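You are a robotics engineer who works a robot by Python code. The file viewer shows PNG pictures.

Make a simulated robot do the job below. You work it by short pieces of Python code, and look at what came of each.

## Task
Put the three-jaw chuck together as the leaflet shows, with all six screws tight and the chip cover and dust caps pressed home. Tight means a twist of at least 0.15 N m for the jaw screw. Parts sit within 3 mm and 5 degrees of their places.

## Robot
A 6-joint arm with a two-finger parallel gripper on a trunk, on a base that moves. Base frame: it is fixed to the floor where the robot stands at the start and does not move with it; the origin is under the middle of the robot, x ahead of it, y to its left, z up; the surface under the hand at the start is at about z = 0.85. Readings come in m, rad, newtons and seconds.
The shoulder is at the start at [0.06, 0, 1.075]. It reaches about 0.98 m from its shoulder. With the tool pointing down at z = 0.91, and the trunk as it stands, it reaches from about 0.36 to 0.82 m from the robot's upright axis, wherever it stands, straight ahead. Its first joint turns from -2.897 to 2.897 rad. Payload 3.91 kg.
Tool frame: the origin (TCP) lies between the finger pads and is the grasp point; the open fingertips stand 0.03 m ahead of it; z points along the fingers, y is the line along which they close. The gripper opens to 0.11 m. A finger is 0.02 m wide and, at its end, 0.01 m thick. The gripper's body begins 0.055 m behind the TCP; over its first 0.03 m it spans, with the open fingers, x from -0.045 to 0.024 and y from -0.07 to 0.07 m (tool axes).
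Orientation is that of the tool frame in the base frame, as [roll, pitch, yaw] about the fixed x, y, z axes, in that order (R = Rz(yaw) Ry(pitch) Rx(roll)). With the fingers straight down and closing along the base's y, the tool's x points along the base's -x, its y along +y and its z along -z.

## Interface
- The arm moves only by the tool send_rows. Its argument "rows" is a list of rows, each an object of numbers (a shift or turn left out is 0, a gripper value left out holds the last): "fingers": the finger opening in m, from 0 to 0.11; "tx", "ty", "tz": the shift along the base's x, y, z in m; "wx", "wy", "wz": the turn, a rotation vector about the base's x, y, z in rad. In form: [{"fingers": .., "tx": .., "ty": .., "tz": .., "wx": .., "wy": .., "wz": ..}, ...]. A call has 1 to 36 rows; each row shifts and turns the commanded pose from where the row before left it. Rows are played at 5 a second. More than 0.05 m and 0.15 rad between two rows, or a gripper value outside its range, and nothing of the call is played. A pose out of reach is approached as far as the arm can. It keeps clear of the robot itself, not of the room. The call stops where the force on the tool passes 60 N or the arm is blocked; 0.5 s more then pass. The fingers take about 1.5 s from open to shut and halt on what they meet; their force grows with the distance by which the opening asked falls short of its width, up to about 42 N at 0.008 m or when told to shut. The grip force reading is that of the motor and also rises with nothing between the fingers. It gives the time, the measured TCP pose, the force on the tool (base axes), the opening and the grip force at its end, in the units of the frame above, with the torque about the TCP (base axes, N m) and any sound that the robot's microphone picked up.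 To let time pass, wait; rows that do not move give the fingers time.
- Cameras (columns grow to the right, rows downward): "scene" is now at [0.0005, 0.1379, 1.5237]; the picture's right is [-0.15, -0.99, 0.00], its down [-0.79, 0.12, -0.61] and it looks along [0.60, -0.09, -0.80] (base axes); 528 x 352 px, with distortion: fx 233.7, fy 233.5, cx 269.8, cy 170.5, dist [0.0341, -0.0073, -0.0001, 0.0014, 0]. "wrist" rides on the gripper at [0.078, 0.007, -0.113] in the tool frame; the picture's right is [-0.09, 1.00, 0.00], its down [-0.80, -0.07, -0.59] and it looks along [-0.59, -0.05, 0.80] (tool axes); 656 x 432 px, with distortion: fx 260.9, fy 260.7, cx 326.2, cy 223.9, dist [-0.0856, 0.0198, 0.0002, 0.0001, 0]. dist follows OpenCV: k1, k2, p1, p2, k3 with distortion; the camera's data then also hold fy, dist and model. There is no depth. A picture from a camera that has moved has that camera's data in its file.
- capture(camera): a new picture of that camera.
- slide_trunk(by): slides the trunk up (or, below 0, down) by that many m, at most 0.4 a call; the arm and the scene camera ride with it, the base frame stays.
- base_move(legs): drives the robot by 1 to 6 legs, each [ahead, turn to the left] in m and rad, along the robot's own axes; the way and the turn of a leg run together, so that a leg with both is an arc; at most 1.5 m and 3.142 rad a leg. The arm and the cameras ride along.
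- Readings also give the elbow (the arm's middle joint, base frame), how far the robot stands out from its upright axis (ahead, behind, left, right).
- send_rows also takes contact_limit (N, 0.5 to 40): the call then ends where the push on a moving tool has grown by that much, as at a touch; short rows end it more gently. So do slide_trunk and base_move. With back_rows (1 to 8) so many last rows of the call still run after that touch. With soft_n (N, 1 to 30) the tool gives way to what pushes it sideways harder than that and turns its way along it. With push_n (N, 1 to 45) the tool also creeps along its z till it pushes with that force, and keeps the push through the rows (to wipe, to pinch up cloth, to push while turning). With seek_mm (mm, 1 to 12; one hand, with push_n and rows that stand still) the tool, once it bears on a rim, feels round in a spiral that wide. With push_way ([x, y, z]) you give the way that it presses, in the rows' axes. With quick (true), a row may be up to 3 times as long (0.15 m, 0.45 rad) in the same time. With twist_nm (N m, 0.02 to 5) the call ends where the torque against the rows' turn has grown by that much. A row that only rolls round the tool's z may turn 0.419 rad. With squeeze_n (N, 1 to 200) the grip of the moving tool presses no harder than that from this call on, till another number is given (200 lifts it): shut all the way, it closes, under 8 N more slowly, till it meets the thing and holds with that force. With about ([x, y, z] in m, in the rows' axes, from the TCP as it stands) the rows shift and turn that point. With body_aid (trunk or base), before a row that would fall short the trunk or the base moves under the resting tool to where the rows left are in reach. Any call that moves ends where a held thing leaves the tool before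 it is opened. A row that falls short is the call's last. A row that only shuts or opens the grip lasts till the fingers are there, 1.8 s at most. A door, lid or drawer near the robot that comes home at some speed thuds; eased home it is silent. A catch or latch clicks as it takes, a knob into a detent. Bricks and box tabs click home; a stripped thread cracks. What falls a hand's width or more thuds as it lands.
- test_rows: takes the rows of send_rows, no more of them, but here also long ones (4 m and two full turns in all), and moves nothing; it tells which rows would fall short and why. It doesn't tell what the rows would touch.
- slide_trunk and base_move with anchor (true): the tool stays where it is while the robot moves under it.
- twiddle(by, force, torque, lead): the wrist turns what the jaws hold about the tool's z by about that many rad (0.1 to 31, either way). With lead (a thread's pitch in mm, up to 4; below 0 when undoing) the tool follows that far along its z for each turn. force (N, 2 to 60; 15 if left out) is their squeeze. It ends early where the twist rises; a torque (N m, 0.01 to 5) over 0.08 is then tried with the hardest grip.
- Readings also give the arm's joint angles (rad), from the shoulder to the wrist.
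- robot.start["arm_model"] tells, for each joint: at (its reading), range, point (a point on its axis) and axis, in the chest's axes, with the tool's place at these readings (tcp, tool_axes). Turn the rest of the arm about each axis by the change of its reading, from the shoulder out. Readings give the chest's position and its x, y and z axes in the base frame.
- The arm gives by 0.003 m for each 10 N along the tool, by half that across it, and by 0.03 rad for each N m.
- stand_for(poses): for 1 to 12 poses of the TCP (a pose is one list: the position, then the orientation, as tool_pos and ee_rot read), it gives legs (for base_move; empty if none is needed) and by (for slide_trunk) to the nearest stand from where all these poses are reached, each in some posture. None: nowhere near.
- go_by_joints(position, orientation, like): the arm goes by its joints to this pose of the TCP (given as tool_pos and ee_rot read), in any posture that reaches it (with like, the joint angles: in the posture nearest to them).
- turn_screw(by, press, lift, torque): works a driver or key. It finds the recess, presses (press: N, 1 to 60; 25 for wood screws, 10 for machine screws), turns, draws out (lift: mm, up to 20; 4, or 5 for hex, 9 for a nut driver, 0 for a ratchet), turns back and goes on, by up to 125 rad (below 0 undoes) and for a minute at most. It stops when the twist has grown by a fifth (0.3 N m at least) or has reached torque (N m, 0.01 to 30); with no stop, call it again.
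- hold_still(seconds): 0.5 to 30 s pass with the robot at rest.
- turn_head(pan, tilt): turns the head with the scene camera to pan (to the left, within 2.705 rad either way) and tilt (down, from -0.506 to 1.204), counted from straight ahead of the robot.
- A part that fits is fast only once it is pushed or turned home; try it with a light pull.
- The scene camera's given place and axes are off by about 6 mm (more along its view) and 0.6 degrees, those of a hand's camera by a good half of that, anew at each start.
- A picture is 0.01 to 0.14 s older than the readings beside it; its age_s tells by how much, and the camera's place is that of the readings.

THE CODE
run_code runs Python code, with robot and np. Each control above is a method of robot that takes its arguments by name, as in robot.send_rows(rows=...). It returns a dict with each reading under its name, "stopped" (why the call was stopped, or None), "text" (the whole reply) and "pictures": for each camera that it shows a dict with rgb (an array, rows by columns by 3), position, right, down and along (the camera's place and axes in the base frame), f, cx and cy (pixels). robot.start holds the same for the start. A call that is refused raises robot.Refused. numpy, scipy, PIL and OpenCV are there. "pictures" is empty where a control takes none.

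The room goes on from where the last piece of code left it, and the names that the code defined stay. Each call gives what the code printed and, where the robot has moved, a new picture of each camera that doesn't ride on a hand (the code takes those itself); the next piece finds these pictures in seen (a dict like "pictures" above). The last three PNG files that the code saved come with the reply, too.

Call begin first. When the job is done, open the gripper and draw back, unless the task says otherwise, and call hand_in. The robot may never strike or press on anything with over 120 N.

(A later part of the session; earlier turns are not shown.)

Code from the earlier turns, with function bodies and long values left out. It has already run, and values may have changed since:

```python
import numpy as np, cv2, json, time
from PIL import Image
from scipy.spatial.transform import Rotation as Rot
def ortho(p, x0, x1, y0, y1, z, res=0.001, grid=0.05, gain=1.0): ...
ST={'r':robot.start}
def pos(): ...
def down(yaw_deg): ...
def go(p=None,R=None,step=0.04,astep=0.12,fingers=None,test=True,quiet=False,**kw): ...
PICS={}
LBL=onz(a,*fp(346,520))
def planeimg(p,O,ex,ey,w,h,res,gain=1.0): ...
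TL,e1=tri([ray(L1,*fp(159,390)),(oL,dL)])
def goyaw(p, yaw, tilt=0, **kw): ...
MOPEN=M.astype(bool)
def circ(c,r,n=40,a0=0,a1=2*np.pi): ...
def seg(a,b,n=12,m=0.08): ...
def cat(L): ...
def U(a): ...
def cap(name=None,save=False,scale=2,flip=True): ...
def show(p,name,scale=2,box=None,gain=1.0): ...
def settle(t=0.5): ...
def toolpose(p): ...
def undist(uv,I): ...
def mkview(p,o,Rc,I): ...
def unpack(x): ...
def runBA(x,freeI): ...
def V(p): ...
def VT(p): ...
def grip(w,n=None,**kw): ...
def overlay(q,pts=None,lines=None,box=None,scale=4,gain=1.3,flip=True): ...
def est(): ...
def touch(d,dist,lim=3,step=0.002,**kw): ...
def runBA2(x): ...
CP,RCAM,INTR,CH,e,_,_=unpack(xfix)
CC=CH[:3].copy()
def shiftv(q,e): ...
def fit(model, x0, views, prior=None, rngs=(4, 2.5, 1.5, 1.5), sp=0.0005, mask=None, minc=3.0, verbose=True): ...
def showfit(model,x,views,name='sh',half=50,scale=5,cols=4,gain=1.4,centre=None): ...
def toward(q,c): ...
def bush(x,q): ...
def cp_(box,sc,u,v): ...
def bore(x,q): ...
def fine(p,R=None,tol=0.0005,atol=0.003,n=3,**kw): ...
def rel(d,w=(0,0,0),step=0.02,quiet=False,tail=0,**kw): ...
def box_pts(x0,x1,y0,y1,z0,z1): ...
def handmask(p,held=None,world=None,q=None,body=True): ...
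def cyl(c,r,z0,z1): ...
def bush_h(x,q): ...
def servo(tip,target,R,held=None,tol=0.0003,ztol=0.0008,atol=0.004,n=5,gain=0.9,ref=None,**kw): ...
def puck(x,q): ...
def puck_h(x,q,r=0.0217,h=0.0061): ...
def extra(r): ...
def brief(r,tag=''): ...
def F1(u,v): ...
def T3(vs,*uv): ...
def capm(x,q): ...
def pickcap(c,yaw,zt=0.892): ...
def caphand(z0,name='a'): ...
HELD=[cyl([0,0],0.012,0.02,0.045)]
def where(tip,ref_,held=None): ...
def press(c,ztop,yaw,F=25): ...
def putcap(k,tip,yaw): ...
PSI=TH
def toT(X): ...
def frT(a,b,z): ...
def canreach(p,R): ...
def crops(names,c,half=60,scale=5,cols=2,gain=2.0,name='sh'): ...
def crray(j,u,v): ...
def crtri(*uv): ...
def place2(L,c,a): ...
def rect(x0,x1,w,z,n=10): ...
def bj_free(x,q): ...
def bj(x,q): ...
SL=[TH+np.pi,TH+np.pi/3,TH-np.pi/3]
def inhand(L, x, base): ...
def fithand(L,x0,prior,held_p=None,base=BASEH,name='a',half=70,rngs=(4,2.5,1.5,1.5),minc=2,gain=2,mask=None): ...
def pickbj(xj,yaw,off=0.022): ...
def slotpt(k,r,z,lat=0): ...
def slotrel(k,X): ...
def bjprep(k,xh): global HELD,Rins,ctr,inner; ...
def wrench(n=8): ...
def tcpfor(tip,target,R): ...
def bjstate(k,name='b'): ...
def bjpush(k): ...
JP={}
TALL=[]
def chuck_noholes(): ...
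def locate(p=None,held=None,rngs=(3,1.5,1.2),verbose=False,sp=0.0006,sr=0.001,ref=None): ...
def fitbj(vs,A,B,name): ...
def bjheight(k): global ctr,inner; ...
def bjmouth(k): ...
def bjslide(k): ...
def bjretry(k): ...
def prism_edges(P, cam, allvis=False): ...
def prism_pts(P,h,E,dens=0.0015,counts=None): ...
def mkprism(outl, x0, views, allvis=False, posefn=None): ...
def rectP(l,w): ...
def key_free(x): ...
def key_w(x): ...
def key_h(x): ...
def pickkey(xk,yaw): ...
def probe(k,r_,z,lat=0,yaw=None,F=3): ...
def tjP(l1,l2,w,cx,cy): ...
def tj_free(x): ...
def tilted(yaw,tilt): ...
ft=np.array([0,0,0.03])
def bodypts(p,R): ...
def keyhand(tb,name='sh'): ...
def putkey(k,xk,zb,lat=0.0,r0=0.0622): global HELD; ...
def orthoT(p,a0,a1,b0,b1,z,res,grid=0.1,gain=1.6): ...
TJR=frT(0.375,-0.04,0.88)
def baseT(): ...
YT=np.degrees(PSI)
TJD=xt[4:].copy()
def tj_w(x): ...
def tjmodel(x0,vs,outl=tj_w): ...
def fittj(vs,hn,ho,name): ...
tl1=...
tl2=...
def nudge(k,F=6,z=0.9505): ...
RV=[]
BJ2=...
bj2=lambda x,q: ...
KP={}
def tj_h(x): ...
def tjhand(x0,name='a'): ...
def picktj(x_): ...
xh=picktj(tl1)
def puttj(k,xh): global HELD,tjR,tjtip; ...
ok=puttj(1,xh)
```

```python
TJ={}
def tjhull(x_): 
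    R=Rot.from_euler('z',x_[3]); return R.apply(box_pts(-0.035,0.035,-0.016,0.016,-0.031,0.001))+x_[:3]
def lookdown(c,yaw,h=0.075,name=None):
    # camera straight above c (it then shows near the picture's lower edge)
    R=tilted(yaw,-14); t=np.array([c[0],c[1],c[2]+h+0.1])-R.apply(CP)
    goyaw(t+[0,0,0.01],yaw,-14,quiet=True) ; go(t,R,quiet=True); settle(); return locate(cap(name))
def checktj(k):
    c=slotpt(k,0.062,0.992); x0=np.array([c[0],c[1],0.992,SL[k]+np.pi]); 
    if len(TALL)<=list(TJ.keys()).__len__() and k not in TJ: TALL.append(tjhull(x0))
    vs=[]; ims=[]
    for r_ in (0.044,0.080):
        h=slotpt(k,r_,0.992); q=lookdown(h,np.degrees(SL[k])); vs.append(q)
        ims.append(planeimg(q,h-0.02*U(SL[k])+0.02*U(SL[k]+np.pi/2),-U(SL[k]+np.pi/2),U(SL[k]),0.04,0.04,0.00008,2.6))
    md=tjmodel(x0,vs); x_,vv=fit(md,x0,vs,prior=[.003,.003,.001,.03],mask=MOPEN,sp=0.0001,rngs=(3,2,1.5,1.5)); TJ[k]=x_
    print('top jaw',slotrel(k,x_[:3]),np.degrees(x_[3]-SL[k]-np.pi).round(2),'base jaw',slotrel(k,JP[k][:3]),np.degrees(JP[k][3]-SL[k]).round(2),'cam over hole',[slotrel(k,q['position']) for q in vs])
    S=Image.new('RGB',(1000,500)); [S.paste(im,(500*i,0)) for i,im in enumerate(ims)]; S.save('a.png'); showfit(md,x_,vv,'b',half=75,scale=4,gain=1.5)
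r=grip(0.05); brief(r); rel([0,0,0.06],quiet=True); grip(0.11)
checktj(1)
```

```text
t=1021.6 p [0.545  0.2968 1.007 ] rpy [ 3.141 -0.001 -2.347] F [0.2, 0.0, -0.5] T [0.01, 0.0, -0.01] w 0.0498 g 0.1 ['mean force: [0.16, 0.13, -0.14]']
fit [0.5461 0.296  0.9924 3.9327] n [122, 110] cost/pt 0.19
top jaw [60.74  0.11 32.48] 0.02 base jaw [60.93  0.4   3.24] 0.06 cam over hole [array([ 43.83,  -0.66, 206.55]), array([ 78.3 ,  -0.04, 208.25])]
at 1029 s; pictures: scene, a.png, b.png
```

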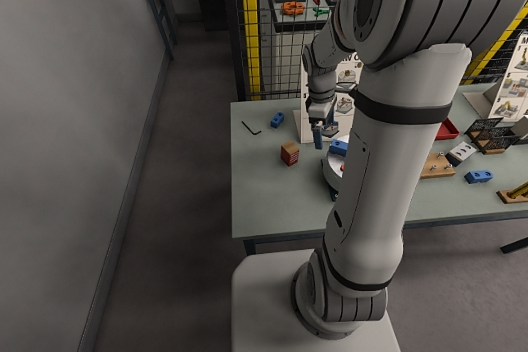

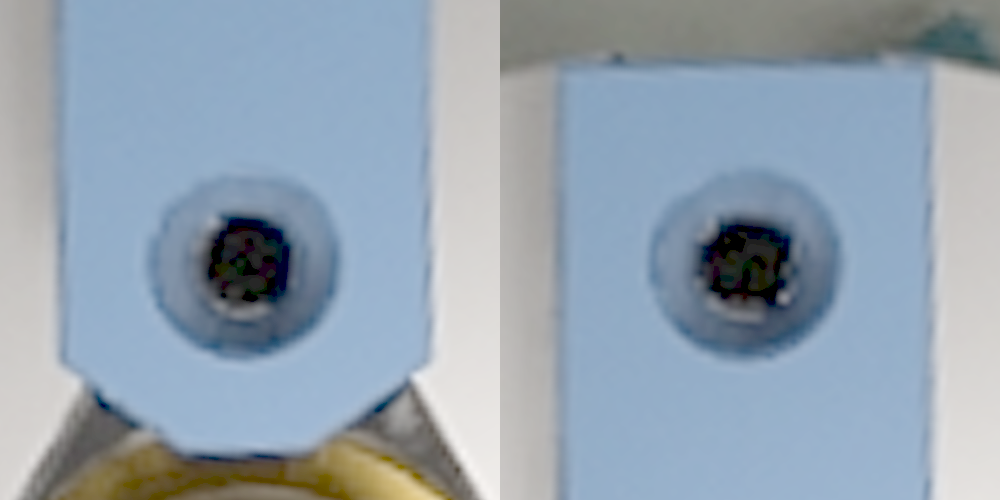

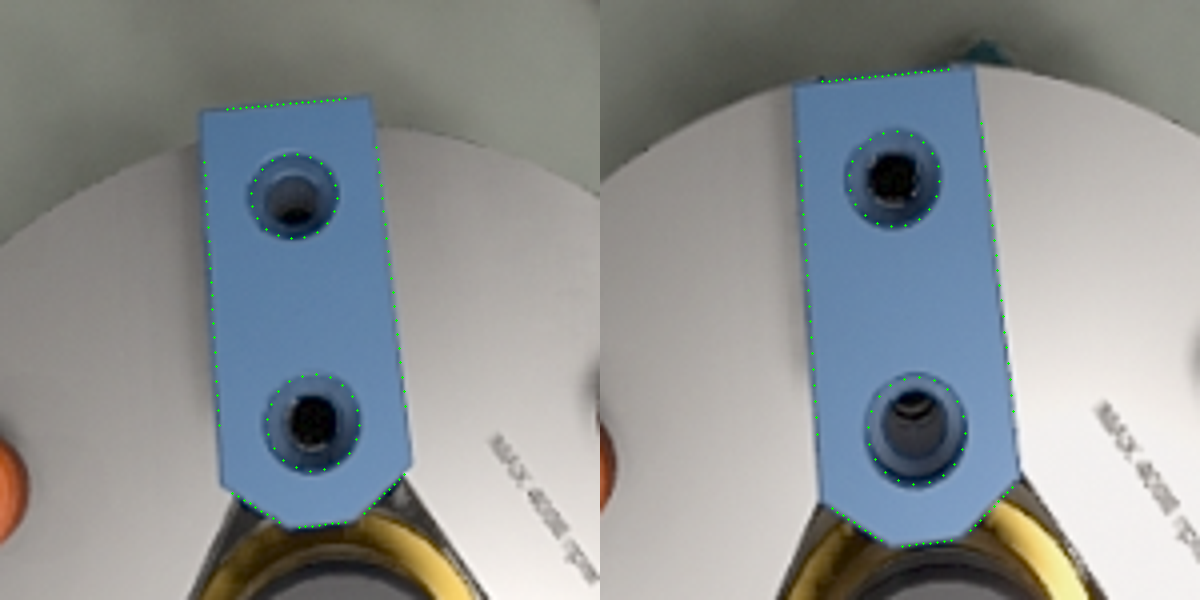

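```python
go(pos()+[0,0,0.02],down(np.degrees(SL[1])),quiet=True)
goyaw(frT(0.38,0.1,1.1),YT+40,quiet=True); goyaw(frT(0.375,-0.03,0.99),YT+85,quiet=True); settle(); cap('TR1')
vs=[V(PICS['TR0']),V(PICS['TR1'])]
tr=fittj(vs,TJR+0.018*U(PSI-np.pi/2),TJR-0.018*U(PSI-np.pi/2),'b')
assert np.linalg.norm(tr[:2]-TJR[:2])<0.004
xh=picktj(tr); xh[0]+=0.0005
ok=puttj(2,xh); print(ok)
```

```text
fit [ 0.3507 -0.1366  0.8792 -1.8216] n [151, 137] cost/pt 0.13
-89.67730053546538 [ 0.3739 -0.0431  0.8792]
fine err mm [-0.0018 -1.3033 -0.2969] mrad [ 2.7549 -1.1318 -4.0471] it 2
 t=1041.5 p [ 0.3516 -0.1365  0.8923] rpy [ 3.142  0.003 -1.826] F [-0.6, 0.5, 0.9] T [-0.03, 0.04, -0.04] w 0.0295 g 42.3 ['mean force: [-0.3, 0.11, 0.63]']
table-based [-0.0013  0.0003  0.0138]
fit [-0.001  -0.0003  0.0141  0.0009 -0.0017  0.0041] n [108] cost/pt 0.20
servo off mm [-0.26 -0.19 -0.25] mrad [ 2.2 -1.7  1. ] it 7 F [0.7, -0.2, -1.3]
 t=1058.7 p [0.5193 0.1934 1.006 ] rpy [-3.141 -0.003  1.837] F [-0.5, 0.6, 0.1] T [-0.02, 0.0, -0.03] w 0.0295 g 42.3 ["stopped in row 20: the force on the tool changed by as much as was asked; the commanded pose now lies on the row's line, as far along as the tool got"]
bottom [62.74 -0.85  3.3 ] want [  62.6    -0.28 -959.97] yaw err [ 0.1127 -0.0871  0.0325]
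True
at 1059 s; pictures: scene, a.png, b.png
```

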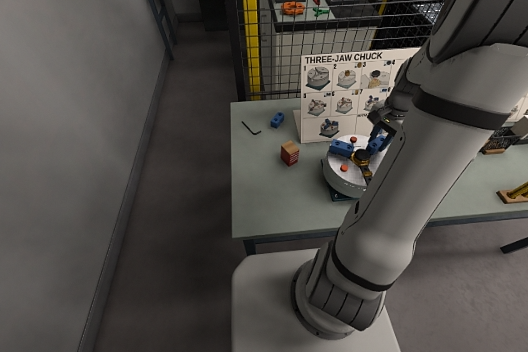

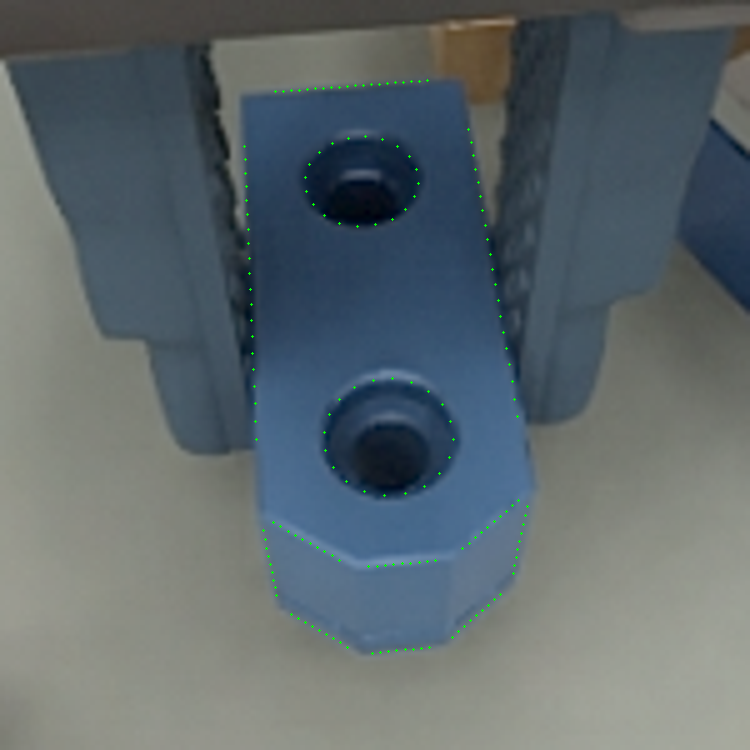

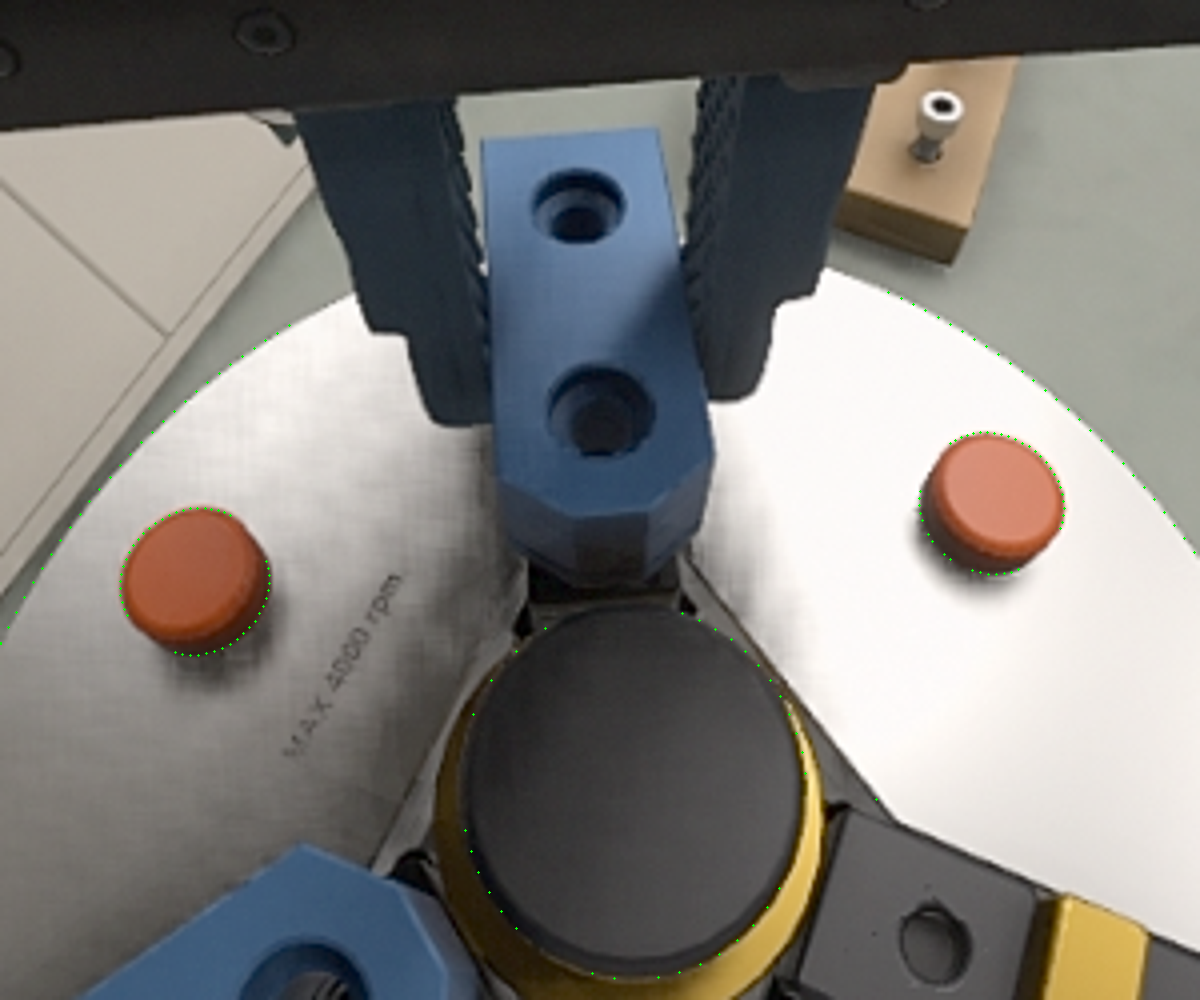

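```python
def tjtrim(k):
    want=slotrel(k,JP[k][:3])
    for i in range(6):
        q=locate(held=HELD); d=slotrel(k,q['t']+q['Rt']@tjtip); e=want[1]-d[1]; print(d,'lat err %.2f'%e,ST['r']['contact_force'])
        if abs(e)<0.25: break
        rel(e*0.001*0.9*U(SL[k]+np.pi/2),quiet=True,tail=1)
    if d[2]>3.7: r=touch([0,0,-1],0.004,3,0.0004); q=locate(held=HELD); print(slotrel(k,q['t']+q['Rt']@tjtip))
tjtrim(2)
r=grip(0.05); brief(r); rel([0,0,0.06],quiet=True); grip(0.11)
checktj(2)
```

```text
[62.75 -0.85  3.29] lat err 0.57 [-0.5, 0.6, 0.1]
[62.77 -0.84  3.11] lat err 0.56 [-0.3, -1.3, -0.6]
[62.72  0.4   3.03] lat err -0.68 [-0.5, -0.1, -0.1]
[62.71  0.61  3.03] lat err -0.89 [0.0, -0.2, 0.2]
[62.55 -0.08  3.02] lat err -0.20 [0.7, 0.8, 1.2]
 t=1061.8 p [0.5209 0.1931 1.0069] rpy [ 3.14  -0.001  1.837] F [-0.5, -0.3, -1.0] T [0.0, 0.01, 0.02] w 0.0495 g 0.1 ['mean force: [-0.1, -0.07, 0.27]']
fit [0.5193 0.1918 0.993  1.837 ] n [125, 127] cost/pt 0.16
top jaw [62.98 -0.83 33.02] -0.05 base jaw [62.6  -0.28  2.54] -0.09 cam over hole [array([ 44.17,   0.66, 206.85]), array([ 81.54,   0.36, 207.35])]
at 1069 s; pictures: scene, a.png, b.png
```

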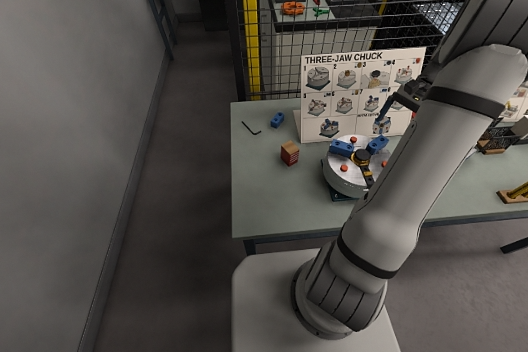

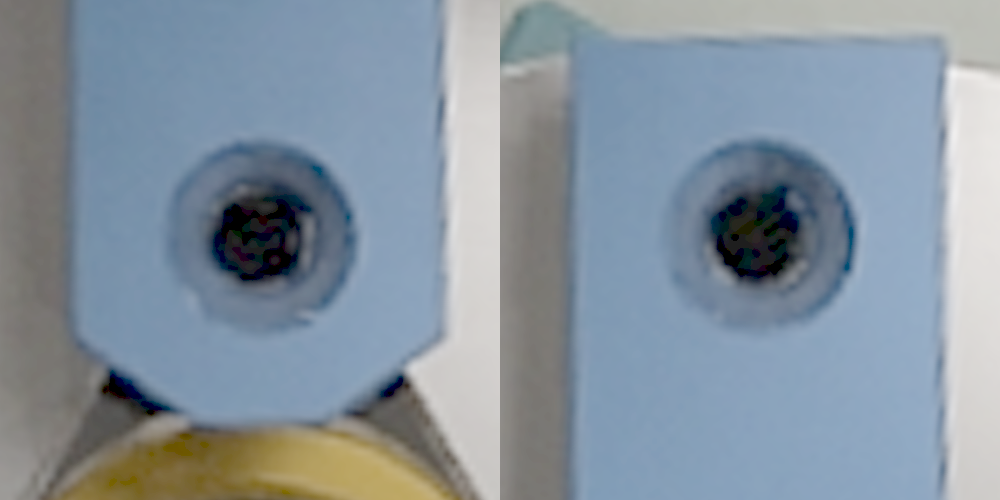

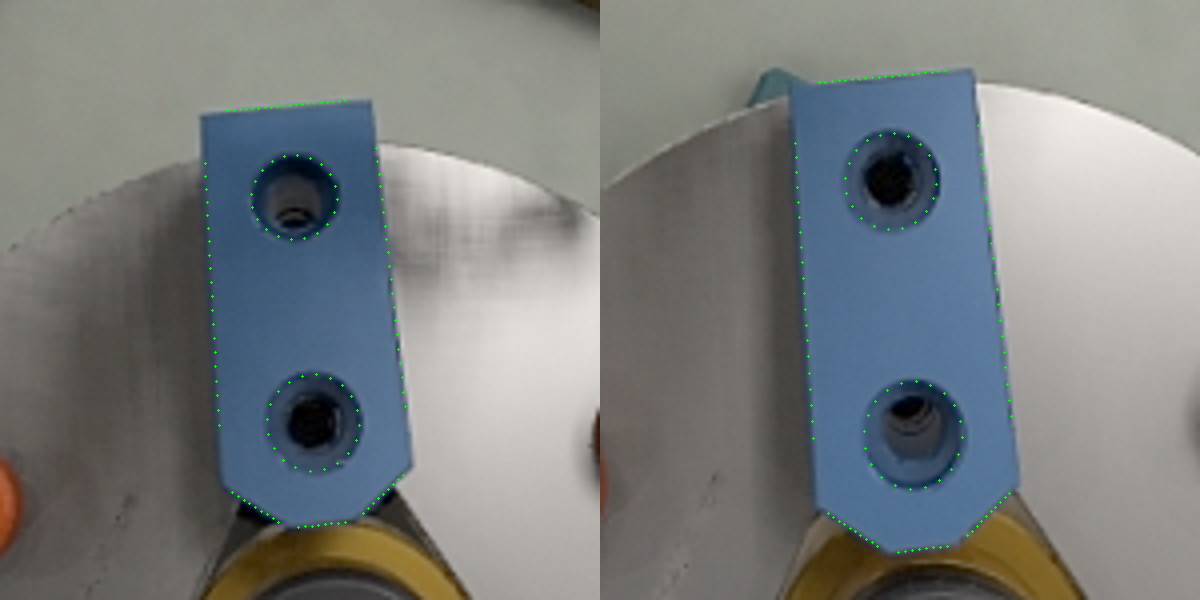

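```python
go(pos()+[0,0,0.02],down(np.degrees(SL[2])),quiet=True)
goyaw(frT(0.5,0.6,1.1),YT-36,quiet=True,fingers=0.05)
ya=np.degrees(tl2[3]); Rk=tilted(ya,25)
Pk=tcpfor(ft,np.r_[tl2[:2]-0.008*U(tl2[3])[:2],0.862],Rk); B=bodypts(Pk,Rk); print(B[:,1].min(),B[:,0].max(),toT(LBL),toT(TL))
go(Pk-0.1*Rk.apply([0,0,1])+[0,0,0.03],Rk,quiet=True)
go(Pk-0.03*Rk.apply([0,0,1]),Rk,quiet=True,contact_limit=4)
r=go(Pk,Rk,contact_limit=4,step=0.003); show(cap(),'b',4,(200,170,460,330),1.4)
```

```text
0.5409195291516171 0.7554799439453087 [0.5962 0.5149 0.85  ] [0.7514 0.5182 1.1138]
 t=1081.8 p [0.8364 0.4017 0.8885] rpy [-3.138  0.441  2.25 ] F [-0.2, -0.4, 0.6] T [0.01, 0.03, -0.02] w 0.0505 g 0.1 []
at 1082 s; pictures: scene, b.png
```

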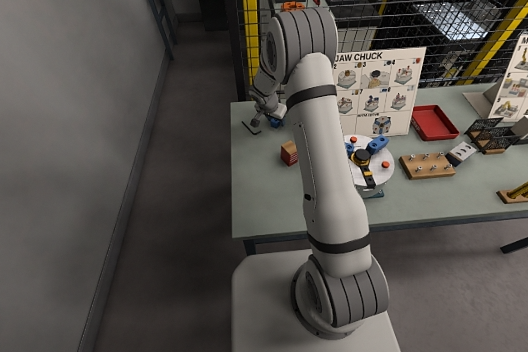

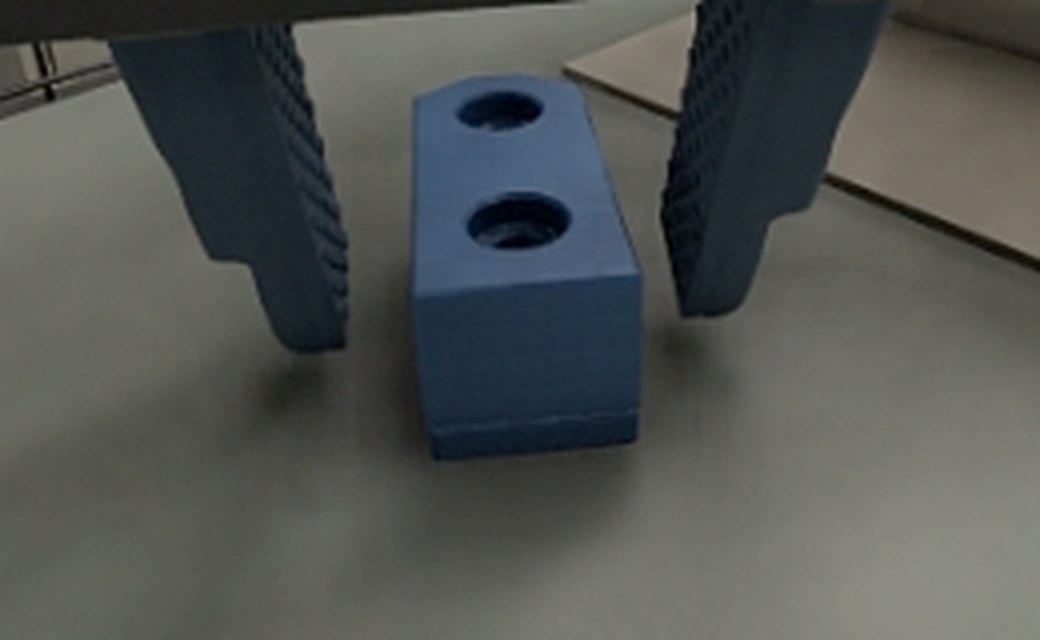

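```python
r=grip(0.0,2); brief(r)
rel([0,0,0.015],quiet=True,step=0.008); rel(0.06*U(PSI+np.pi/2)-0.02*U(PSI)+[0,0,0.06],quiet=True)
yb=YT-90; Rk2=tilted(yb,25); TJL=frT(0.45,0.66,0.88)
Pp=tcpfor(ft,np.r_[TJL[:2]-0.008*U(np.radians(yb))[:2],0.862],Rk2)
go(frT(0.6,0.69,1.0),Rk,quiet=True); go(Pp+[0,0,0.1],Rk2,quiet=True)
go(Pp+[0,0,0.008],Rk2,quiet=True); r=touch([0,0,-1],0.016,4,0.0007); brief(r)
grip(0.05); rel(-0.08*Rk2.apply([0,0,1]),quiet=True); grip(0.11); settle(); cap('TL0')
go(TJL+[0,0,0.14],down(yb),quiet=True); goyaw(TJL+[0,0,0.13],YT+90,quiet=True); settle(); cap('TL1')
tl=fittj([V(PICS['TL0']),V(PICS['TL1'])],TJL+0.018*U(PSI-np.pi/2),TJL-0.018*U(PSI-np.pi/2),'b')
assert np.linalg.norm(tl[:2]-TJL[:2])<0.004
xh=picktj(tl); xh[0]+=0.0004
go([pos()[0],pos()[1],1.08],quiet=True); goyaw(frT(0.42,0.5,1.09),YT-60,quiet=True)
ok=puttj(0,xh); print(ok)
```

```text
t=1083.0 p [0.8365 0.4016 0.8883] rpy [-3.138  0.441  2.25 ] F [-0.6, -0.1, 0.4] T [0.04, -0.03, -0.02] w 0.0298 g 42.3 ['mean force: [-0.39, -0.13, 0.36]']
 t=1093.4 p [0.6099 0.5437 0.8875] rpy [-3.141  0.434  1.321] F [-0.5, 1.5, 1.8] T [-0.11, 0.04, -0.02] w 0.0298 g 41.9 ["stopped in row 16: the force on the tool changed by as much as was asked; the commanded pose now lies on the row's line, as far along as the tool got"]
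fit [ 0.6041  0.5238  0.8791 -1.8231] n [152, 132] cost/pt 0.12
-89.7603051058737 [0.4515 0.66   0.8791]
fine err mm [-1.06    0.5932  0.1565] mrad [-0.3858  5.1703  0.3757] it 2
 t=1112.8 p [0.6032 0.5248 0.8936] rpy [-3.139 -0.001 -1.823] F [-0.4, 0.0, 1.4] T [0.02, 0.02, 0.0] w 0.0298 g 42.6 ['mean force: [0.08, -0.09, 0.2]']
table-based [ 0.0001 -0.001   0.0142]
fit [-0.0016 -0.0004  0.014  -0.0012  0.0044  0.0003] n [114] cost/pt 0.32
servo off mm [-0.27  0.06 -0.51] mrad [-2.   1.2  1.8] it 8 F [-0.2, -0.8, -1.8]
 t=1134.4 p [0.4437 0.2678 1.0061] rpy [ 3.141  0.002 -0.252] F [0.9, 0.3, -1.8] T [0.04, 0.01, 0.04] w 0.0298 g 42.3 ["stopped in row 20: the force on the tool changed by as much as was asked; the commanded pose now lies on the row's line, as far along as the tool got"]
bottom [62.5   1.13  3.75] want [  62.03    0.29 -959.97] yaw err [-0.1227  0.1731  0.1105]
True
at 1134 s; pictures: scene, a.png, b.png
```

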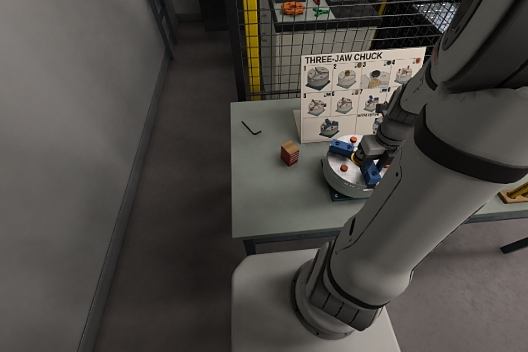

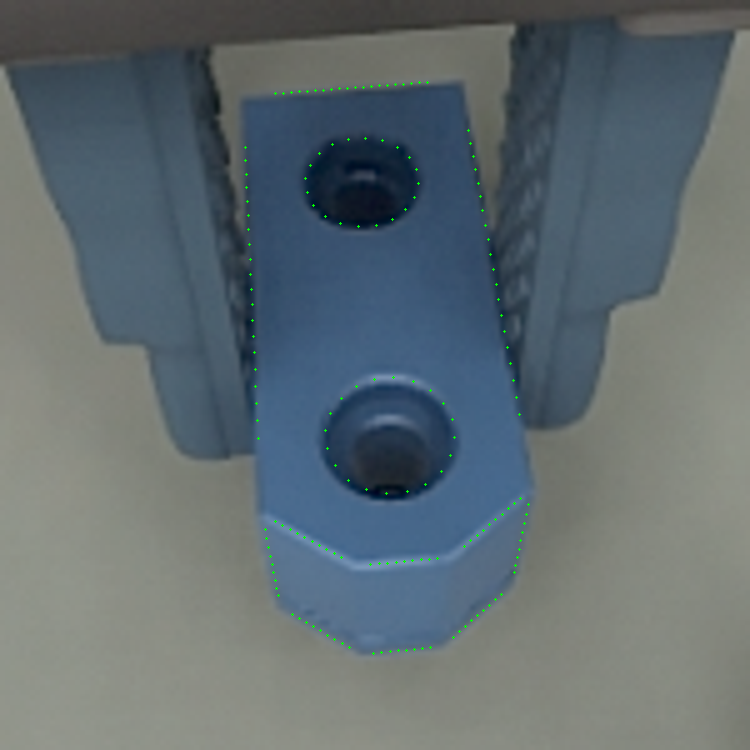

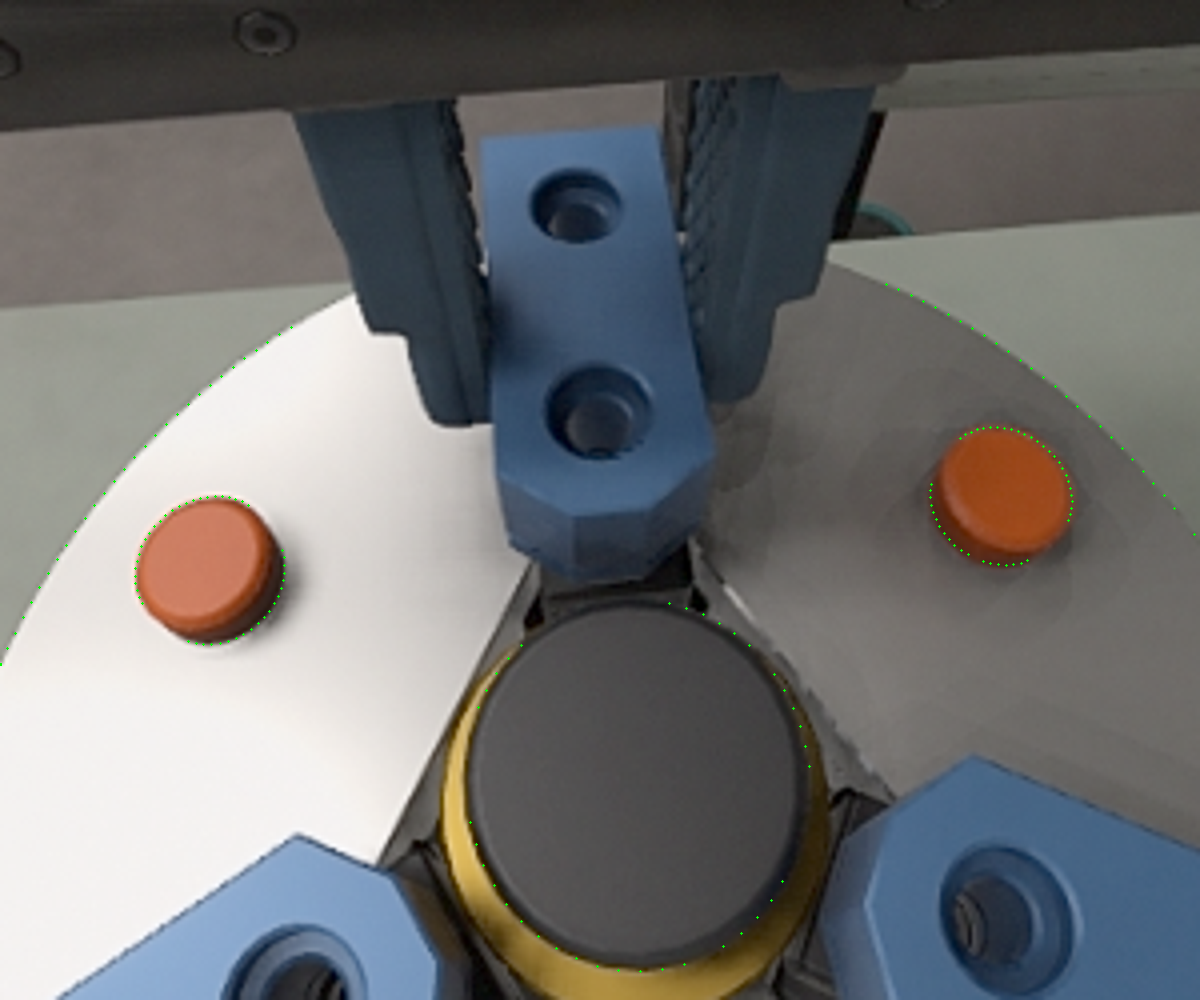

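```python
tjtrim(0)
r=grip(0.05); brief(r); rel([0,0,0.06],quiet=True); grip(0.11)
checktj(0)
```

```text
[62.5   1.12  3.76] lat err -0.83 [0.9, 0.3, -1.8]
[62.26  0.68  3.36] lat err -0.39 [-0.5, -1.0, 0.0]
[62.73 -0.76  3.34] lat err 1.05 [-0.1, -0.2, 0.4]
[62.72 -0.13  3.32] lat err 0.42 [0.6, -0.9, 0.2]
[62.71 -0.05  3.32] lat err 0.34 [-0.2, -0.5, 0.6]
[61.89  0.87  3.37] lat err -0.58 [-0.4, -0.9, 0.6]
 t=1138.8 p [0.4443 0.2693 1.0053] rpy [ 3.138  0.    -0.252] F [0.5, -0.6, -0.8] T [0.01, -0.01, -0.03] w 0.0499 g 0.1 ['mean force: [0.0, -0.15, 0.13]']
fit [0.4437 0.2681 0.9934 6.0268] n [123, 124] cost/pt 0.19
top jaw [61.7   0.32 33.43] 0.0 base jaw [62.03  0.29  2.83] 0.16 cam over hole [array([ 45.92,   1.53, 208.37]), array([ 77.42,  -0.31, 207.01])]
at 1146 s; pictures: scene, a.png, b.png
```

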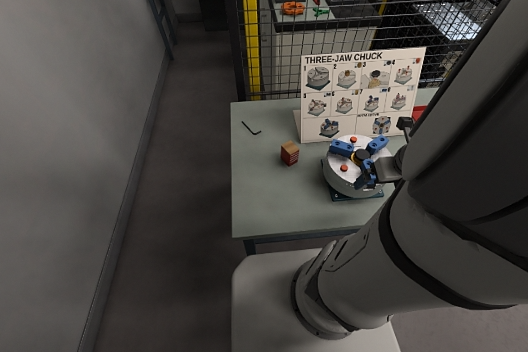

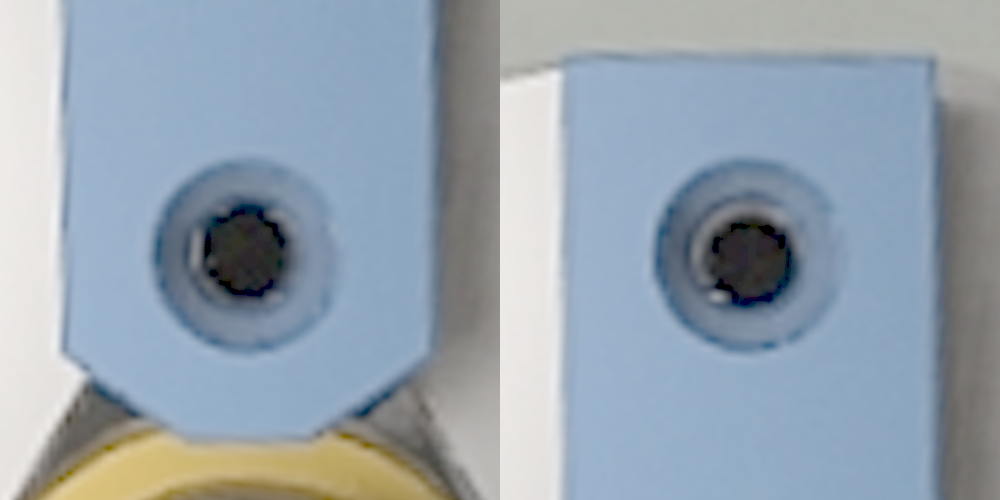

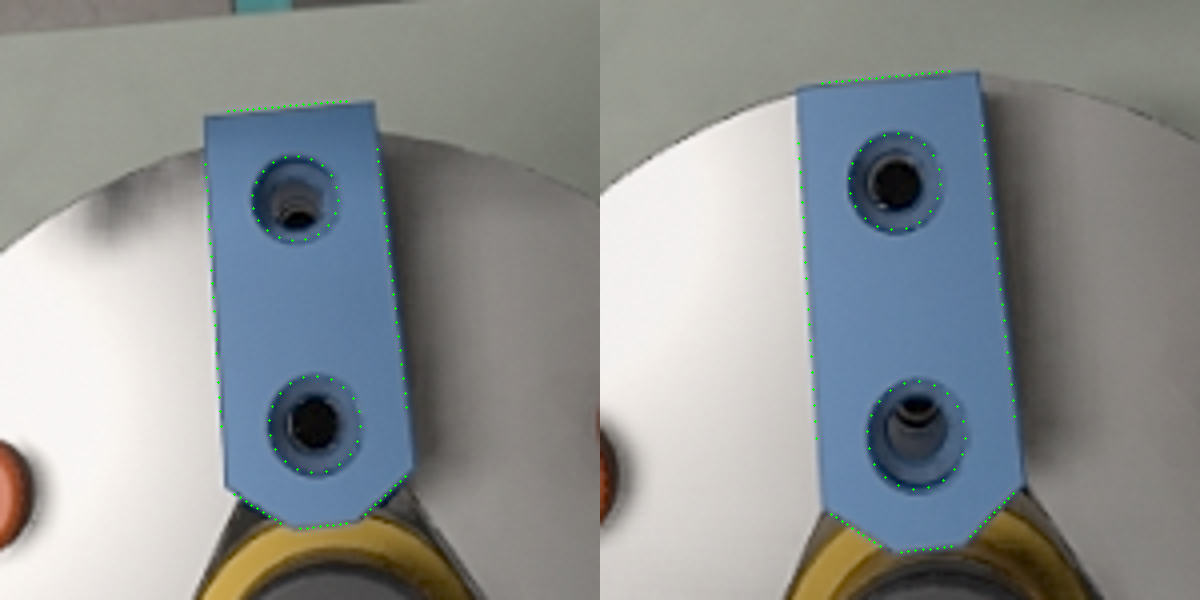

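```python
go(pos()+[0,0,0.02],down(np.degrees(SL[0])),quiet=True)
goyaw(frT(0.43,0.2,1.1),YT-100,quiet=True)
for i,(P,y,tl_) in enumerate([(frT(0.45,0.09,0.99),-90,0),(frT(0.46,0.10,0.98),0,0),(frT(0.45,0.11,0.98),80,0),(frT(0.40,0.11,0.95),0,30)]):
    if i==3: goyaw(frT(0.42,0.11,0.99),YT,quiet=True)
    goyaw(P,YT+y,tl_,quiet=True); settle(); cap('W%d'%i)
crops(['W0','W1','W2','W3'],frT(0.455,0.115,0.88),half=100,scale=4,gain=1.3)
```

```text
at 1161 s; pictures: scene, sh.png
```

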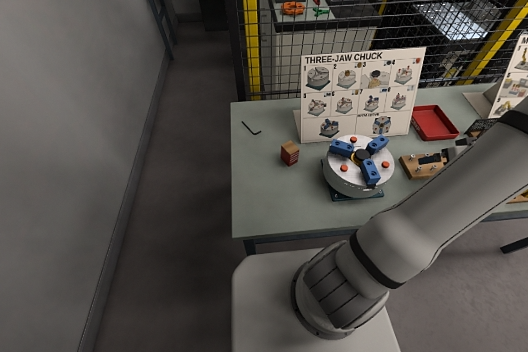

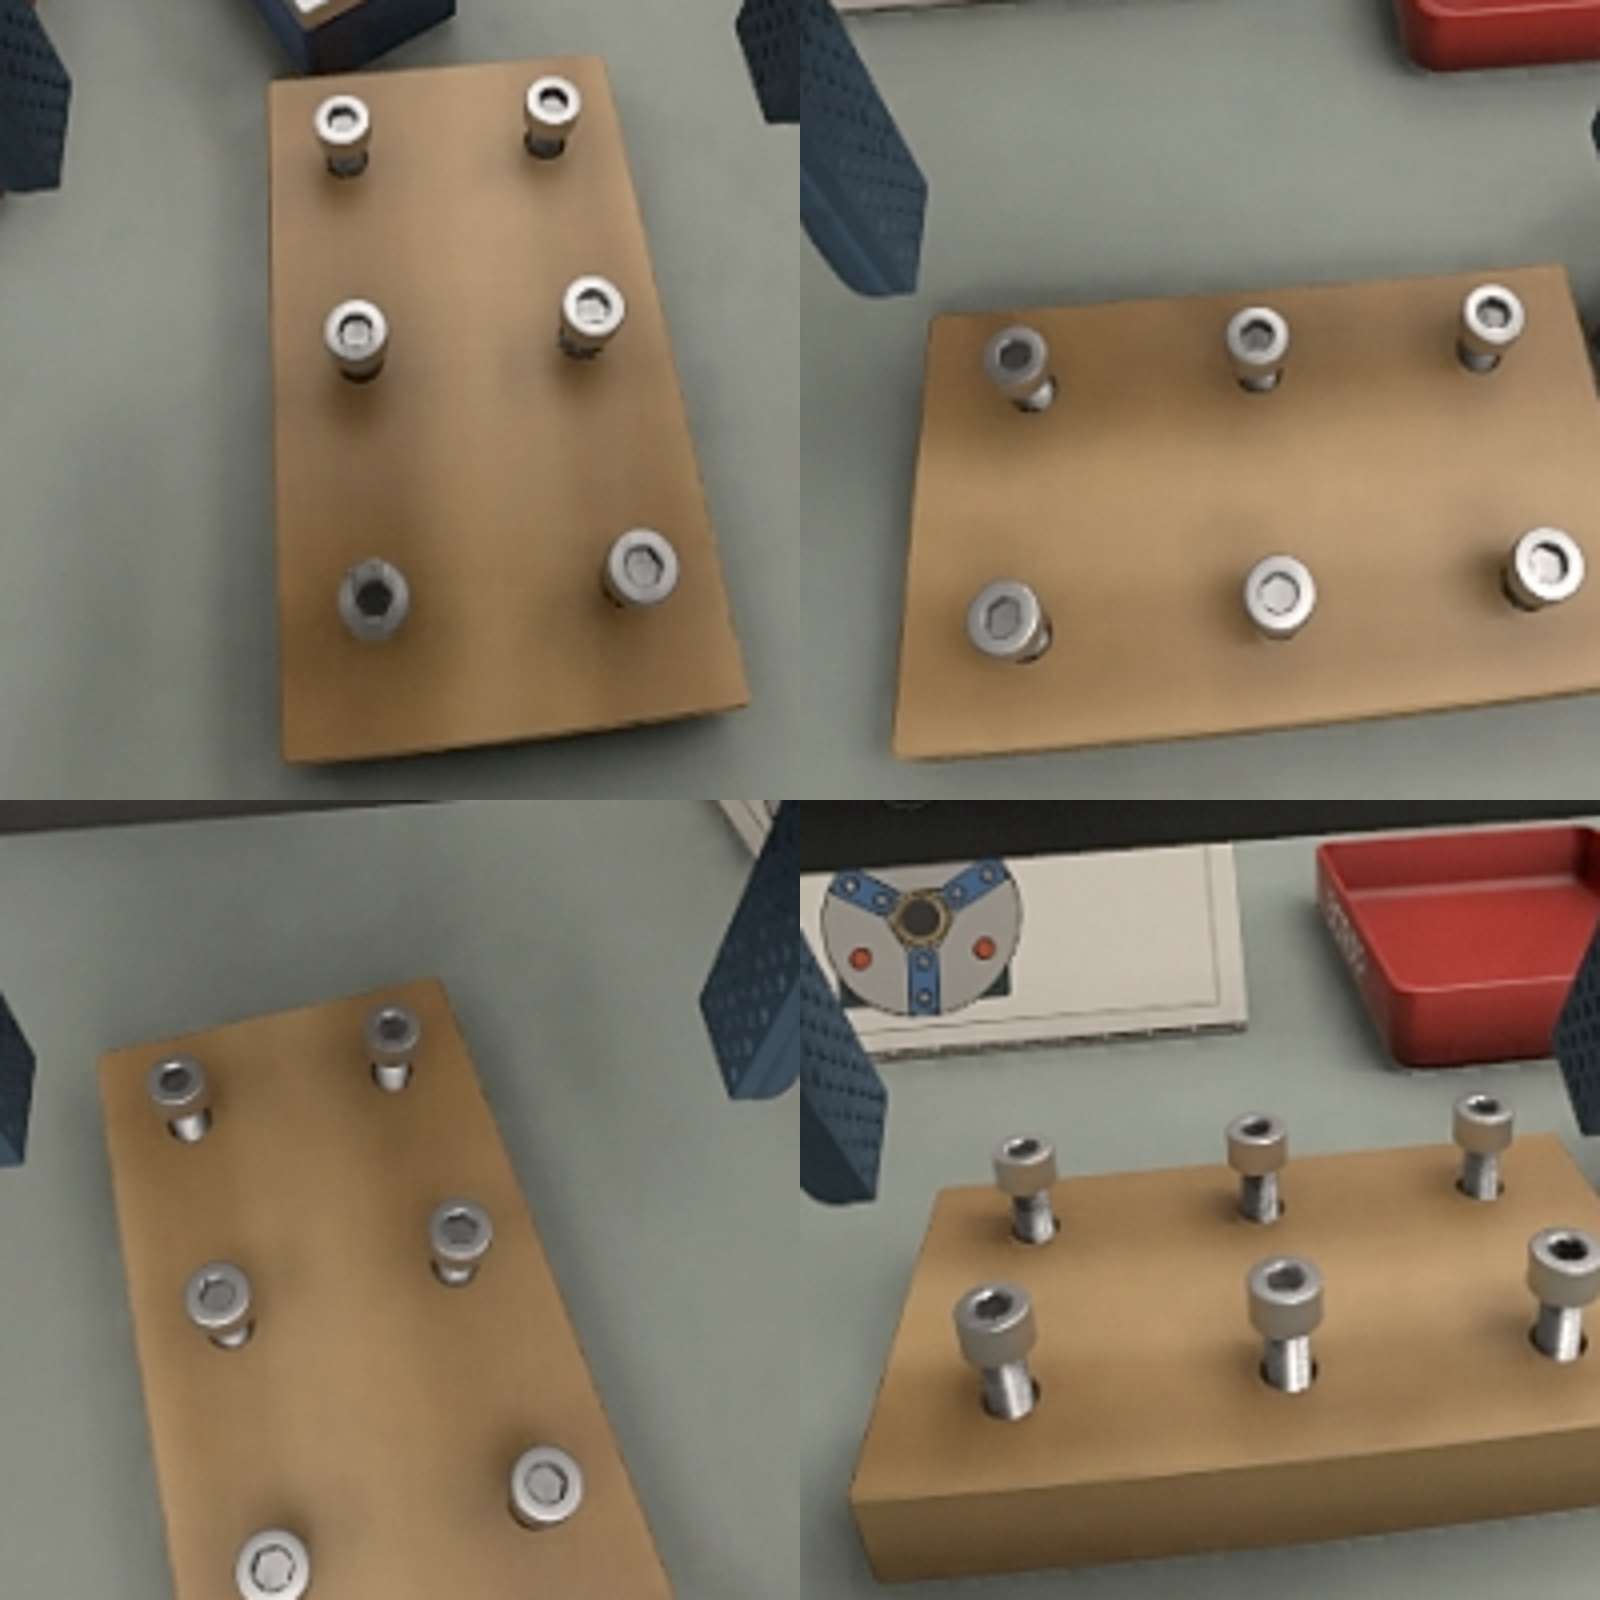

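```python
SC=[crtri((642,567),(1002,619),(176,1078),(993,1302)),crtri((594,306),(1280,592),(218,1294),(1285,1277)),crtri((552,100),(1548,563),(272,1565),(1566,1249)),
    crtri((374,598),(1015,355),(392,1029),(1023,1148)),crtri((356,331),(1257,335),(461,1226),(1255,1126)),crtri((342,120),(1492,312),(546,1483),(1483,1106))]
print('block'); crtri((748,702),(895,755),(98,1055),(850,1500)); crtri((284,762),(933,318),(440,980),(940,1190)); crtri((348,160),(1479,353),None,(1480,1187))
WV=[V(PICS['W%d'%i]) for i in range(4)]
def heads(x,q):
    z,r_=x[12:14]; L=[]
    for i in range(6):
        c=np.array([x[2*i],x[2*i+1],z]); a=toward(q,c); L.append(circ(c,r_,18,a+1.2,a+2*np.pi-1.2))
    return cat(L)
xs,vv=fit(heads,np.r_[np.array(SC)[:,:2].ravel(),np.mean(SC,0)[2],0.006],WV,mask=MOPEN,rngs=(2,1.5,1.5),prior=[.002]*14); showfit(heads,xs,vv,'sh',half=100,scale=4,cols=2,gain=1.2)
SC=[np.r_[xs[2*i:2*i+2],xs[12]] for i in range(6)]
for c in SC: print(toT(c))
```

```text
[0.4387 0.0425 0.8925] [0.5 0.1 0.6 0.2]
[ 0.4259 -0.0059  0.8924] [0.3 0.6 0.6 0.1]
[ 0.4133 -0.054   0.8925] [0.4 0.6 0.8 0.4]
[0.4869 0.0297 0.8921] [0.3 0.7 0.9 0. ]
[ 0.4743 -0.0184  0.8927] [0.3 0.6 0.6 0.1]
[ 0.4616 -0.0666  0.8925] [0.3 1.  1.  0.2]
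block
[0.426  0.071  0.8707] [0.3 0.5 0.6 0.4]
[0.5123 0.0485 0.8701] [0.1 0.7 0.9 0.5]
[ 0.4617 -0.0671  0.8709] [0.4 0.3 0.2]
fit [ 0.4385  0.0428  0.4258 -0.0058  0.4131 -0.0542  0.4872  0.03    0.4744 -0.0185  0.4617 -0.0669  0.891   0.0062] n [105, 108, 104, 75] cost/pt 0.11
[0.4133 0.1526 0.891 ]
[0.4133 0.1025 0.891 ]
[0.4133 0.0523 0.891 ]
[0.4637 0.1526 0.891 ]
[0.4636 0.1025 0.891 ]
[0.4636 0.0524 0.891 ]
at 1161 s; pictures: sh.png
```

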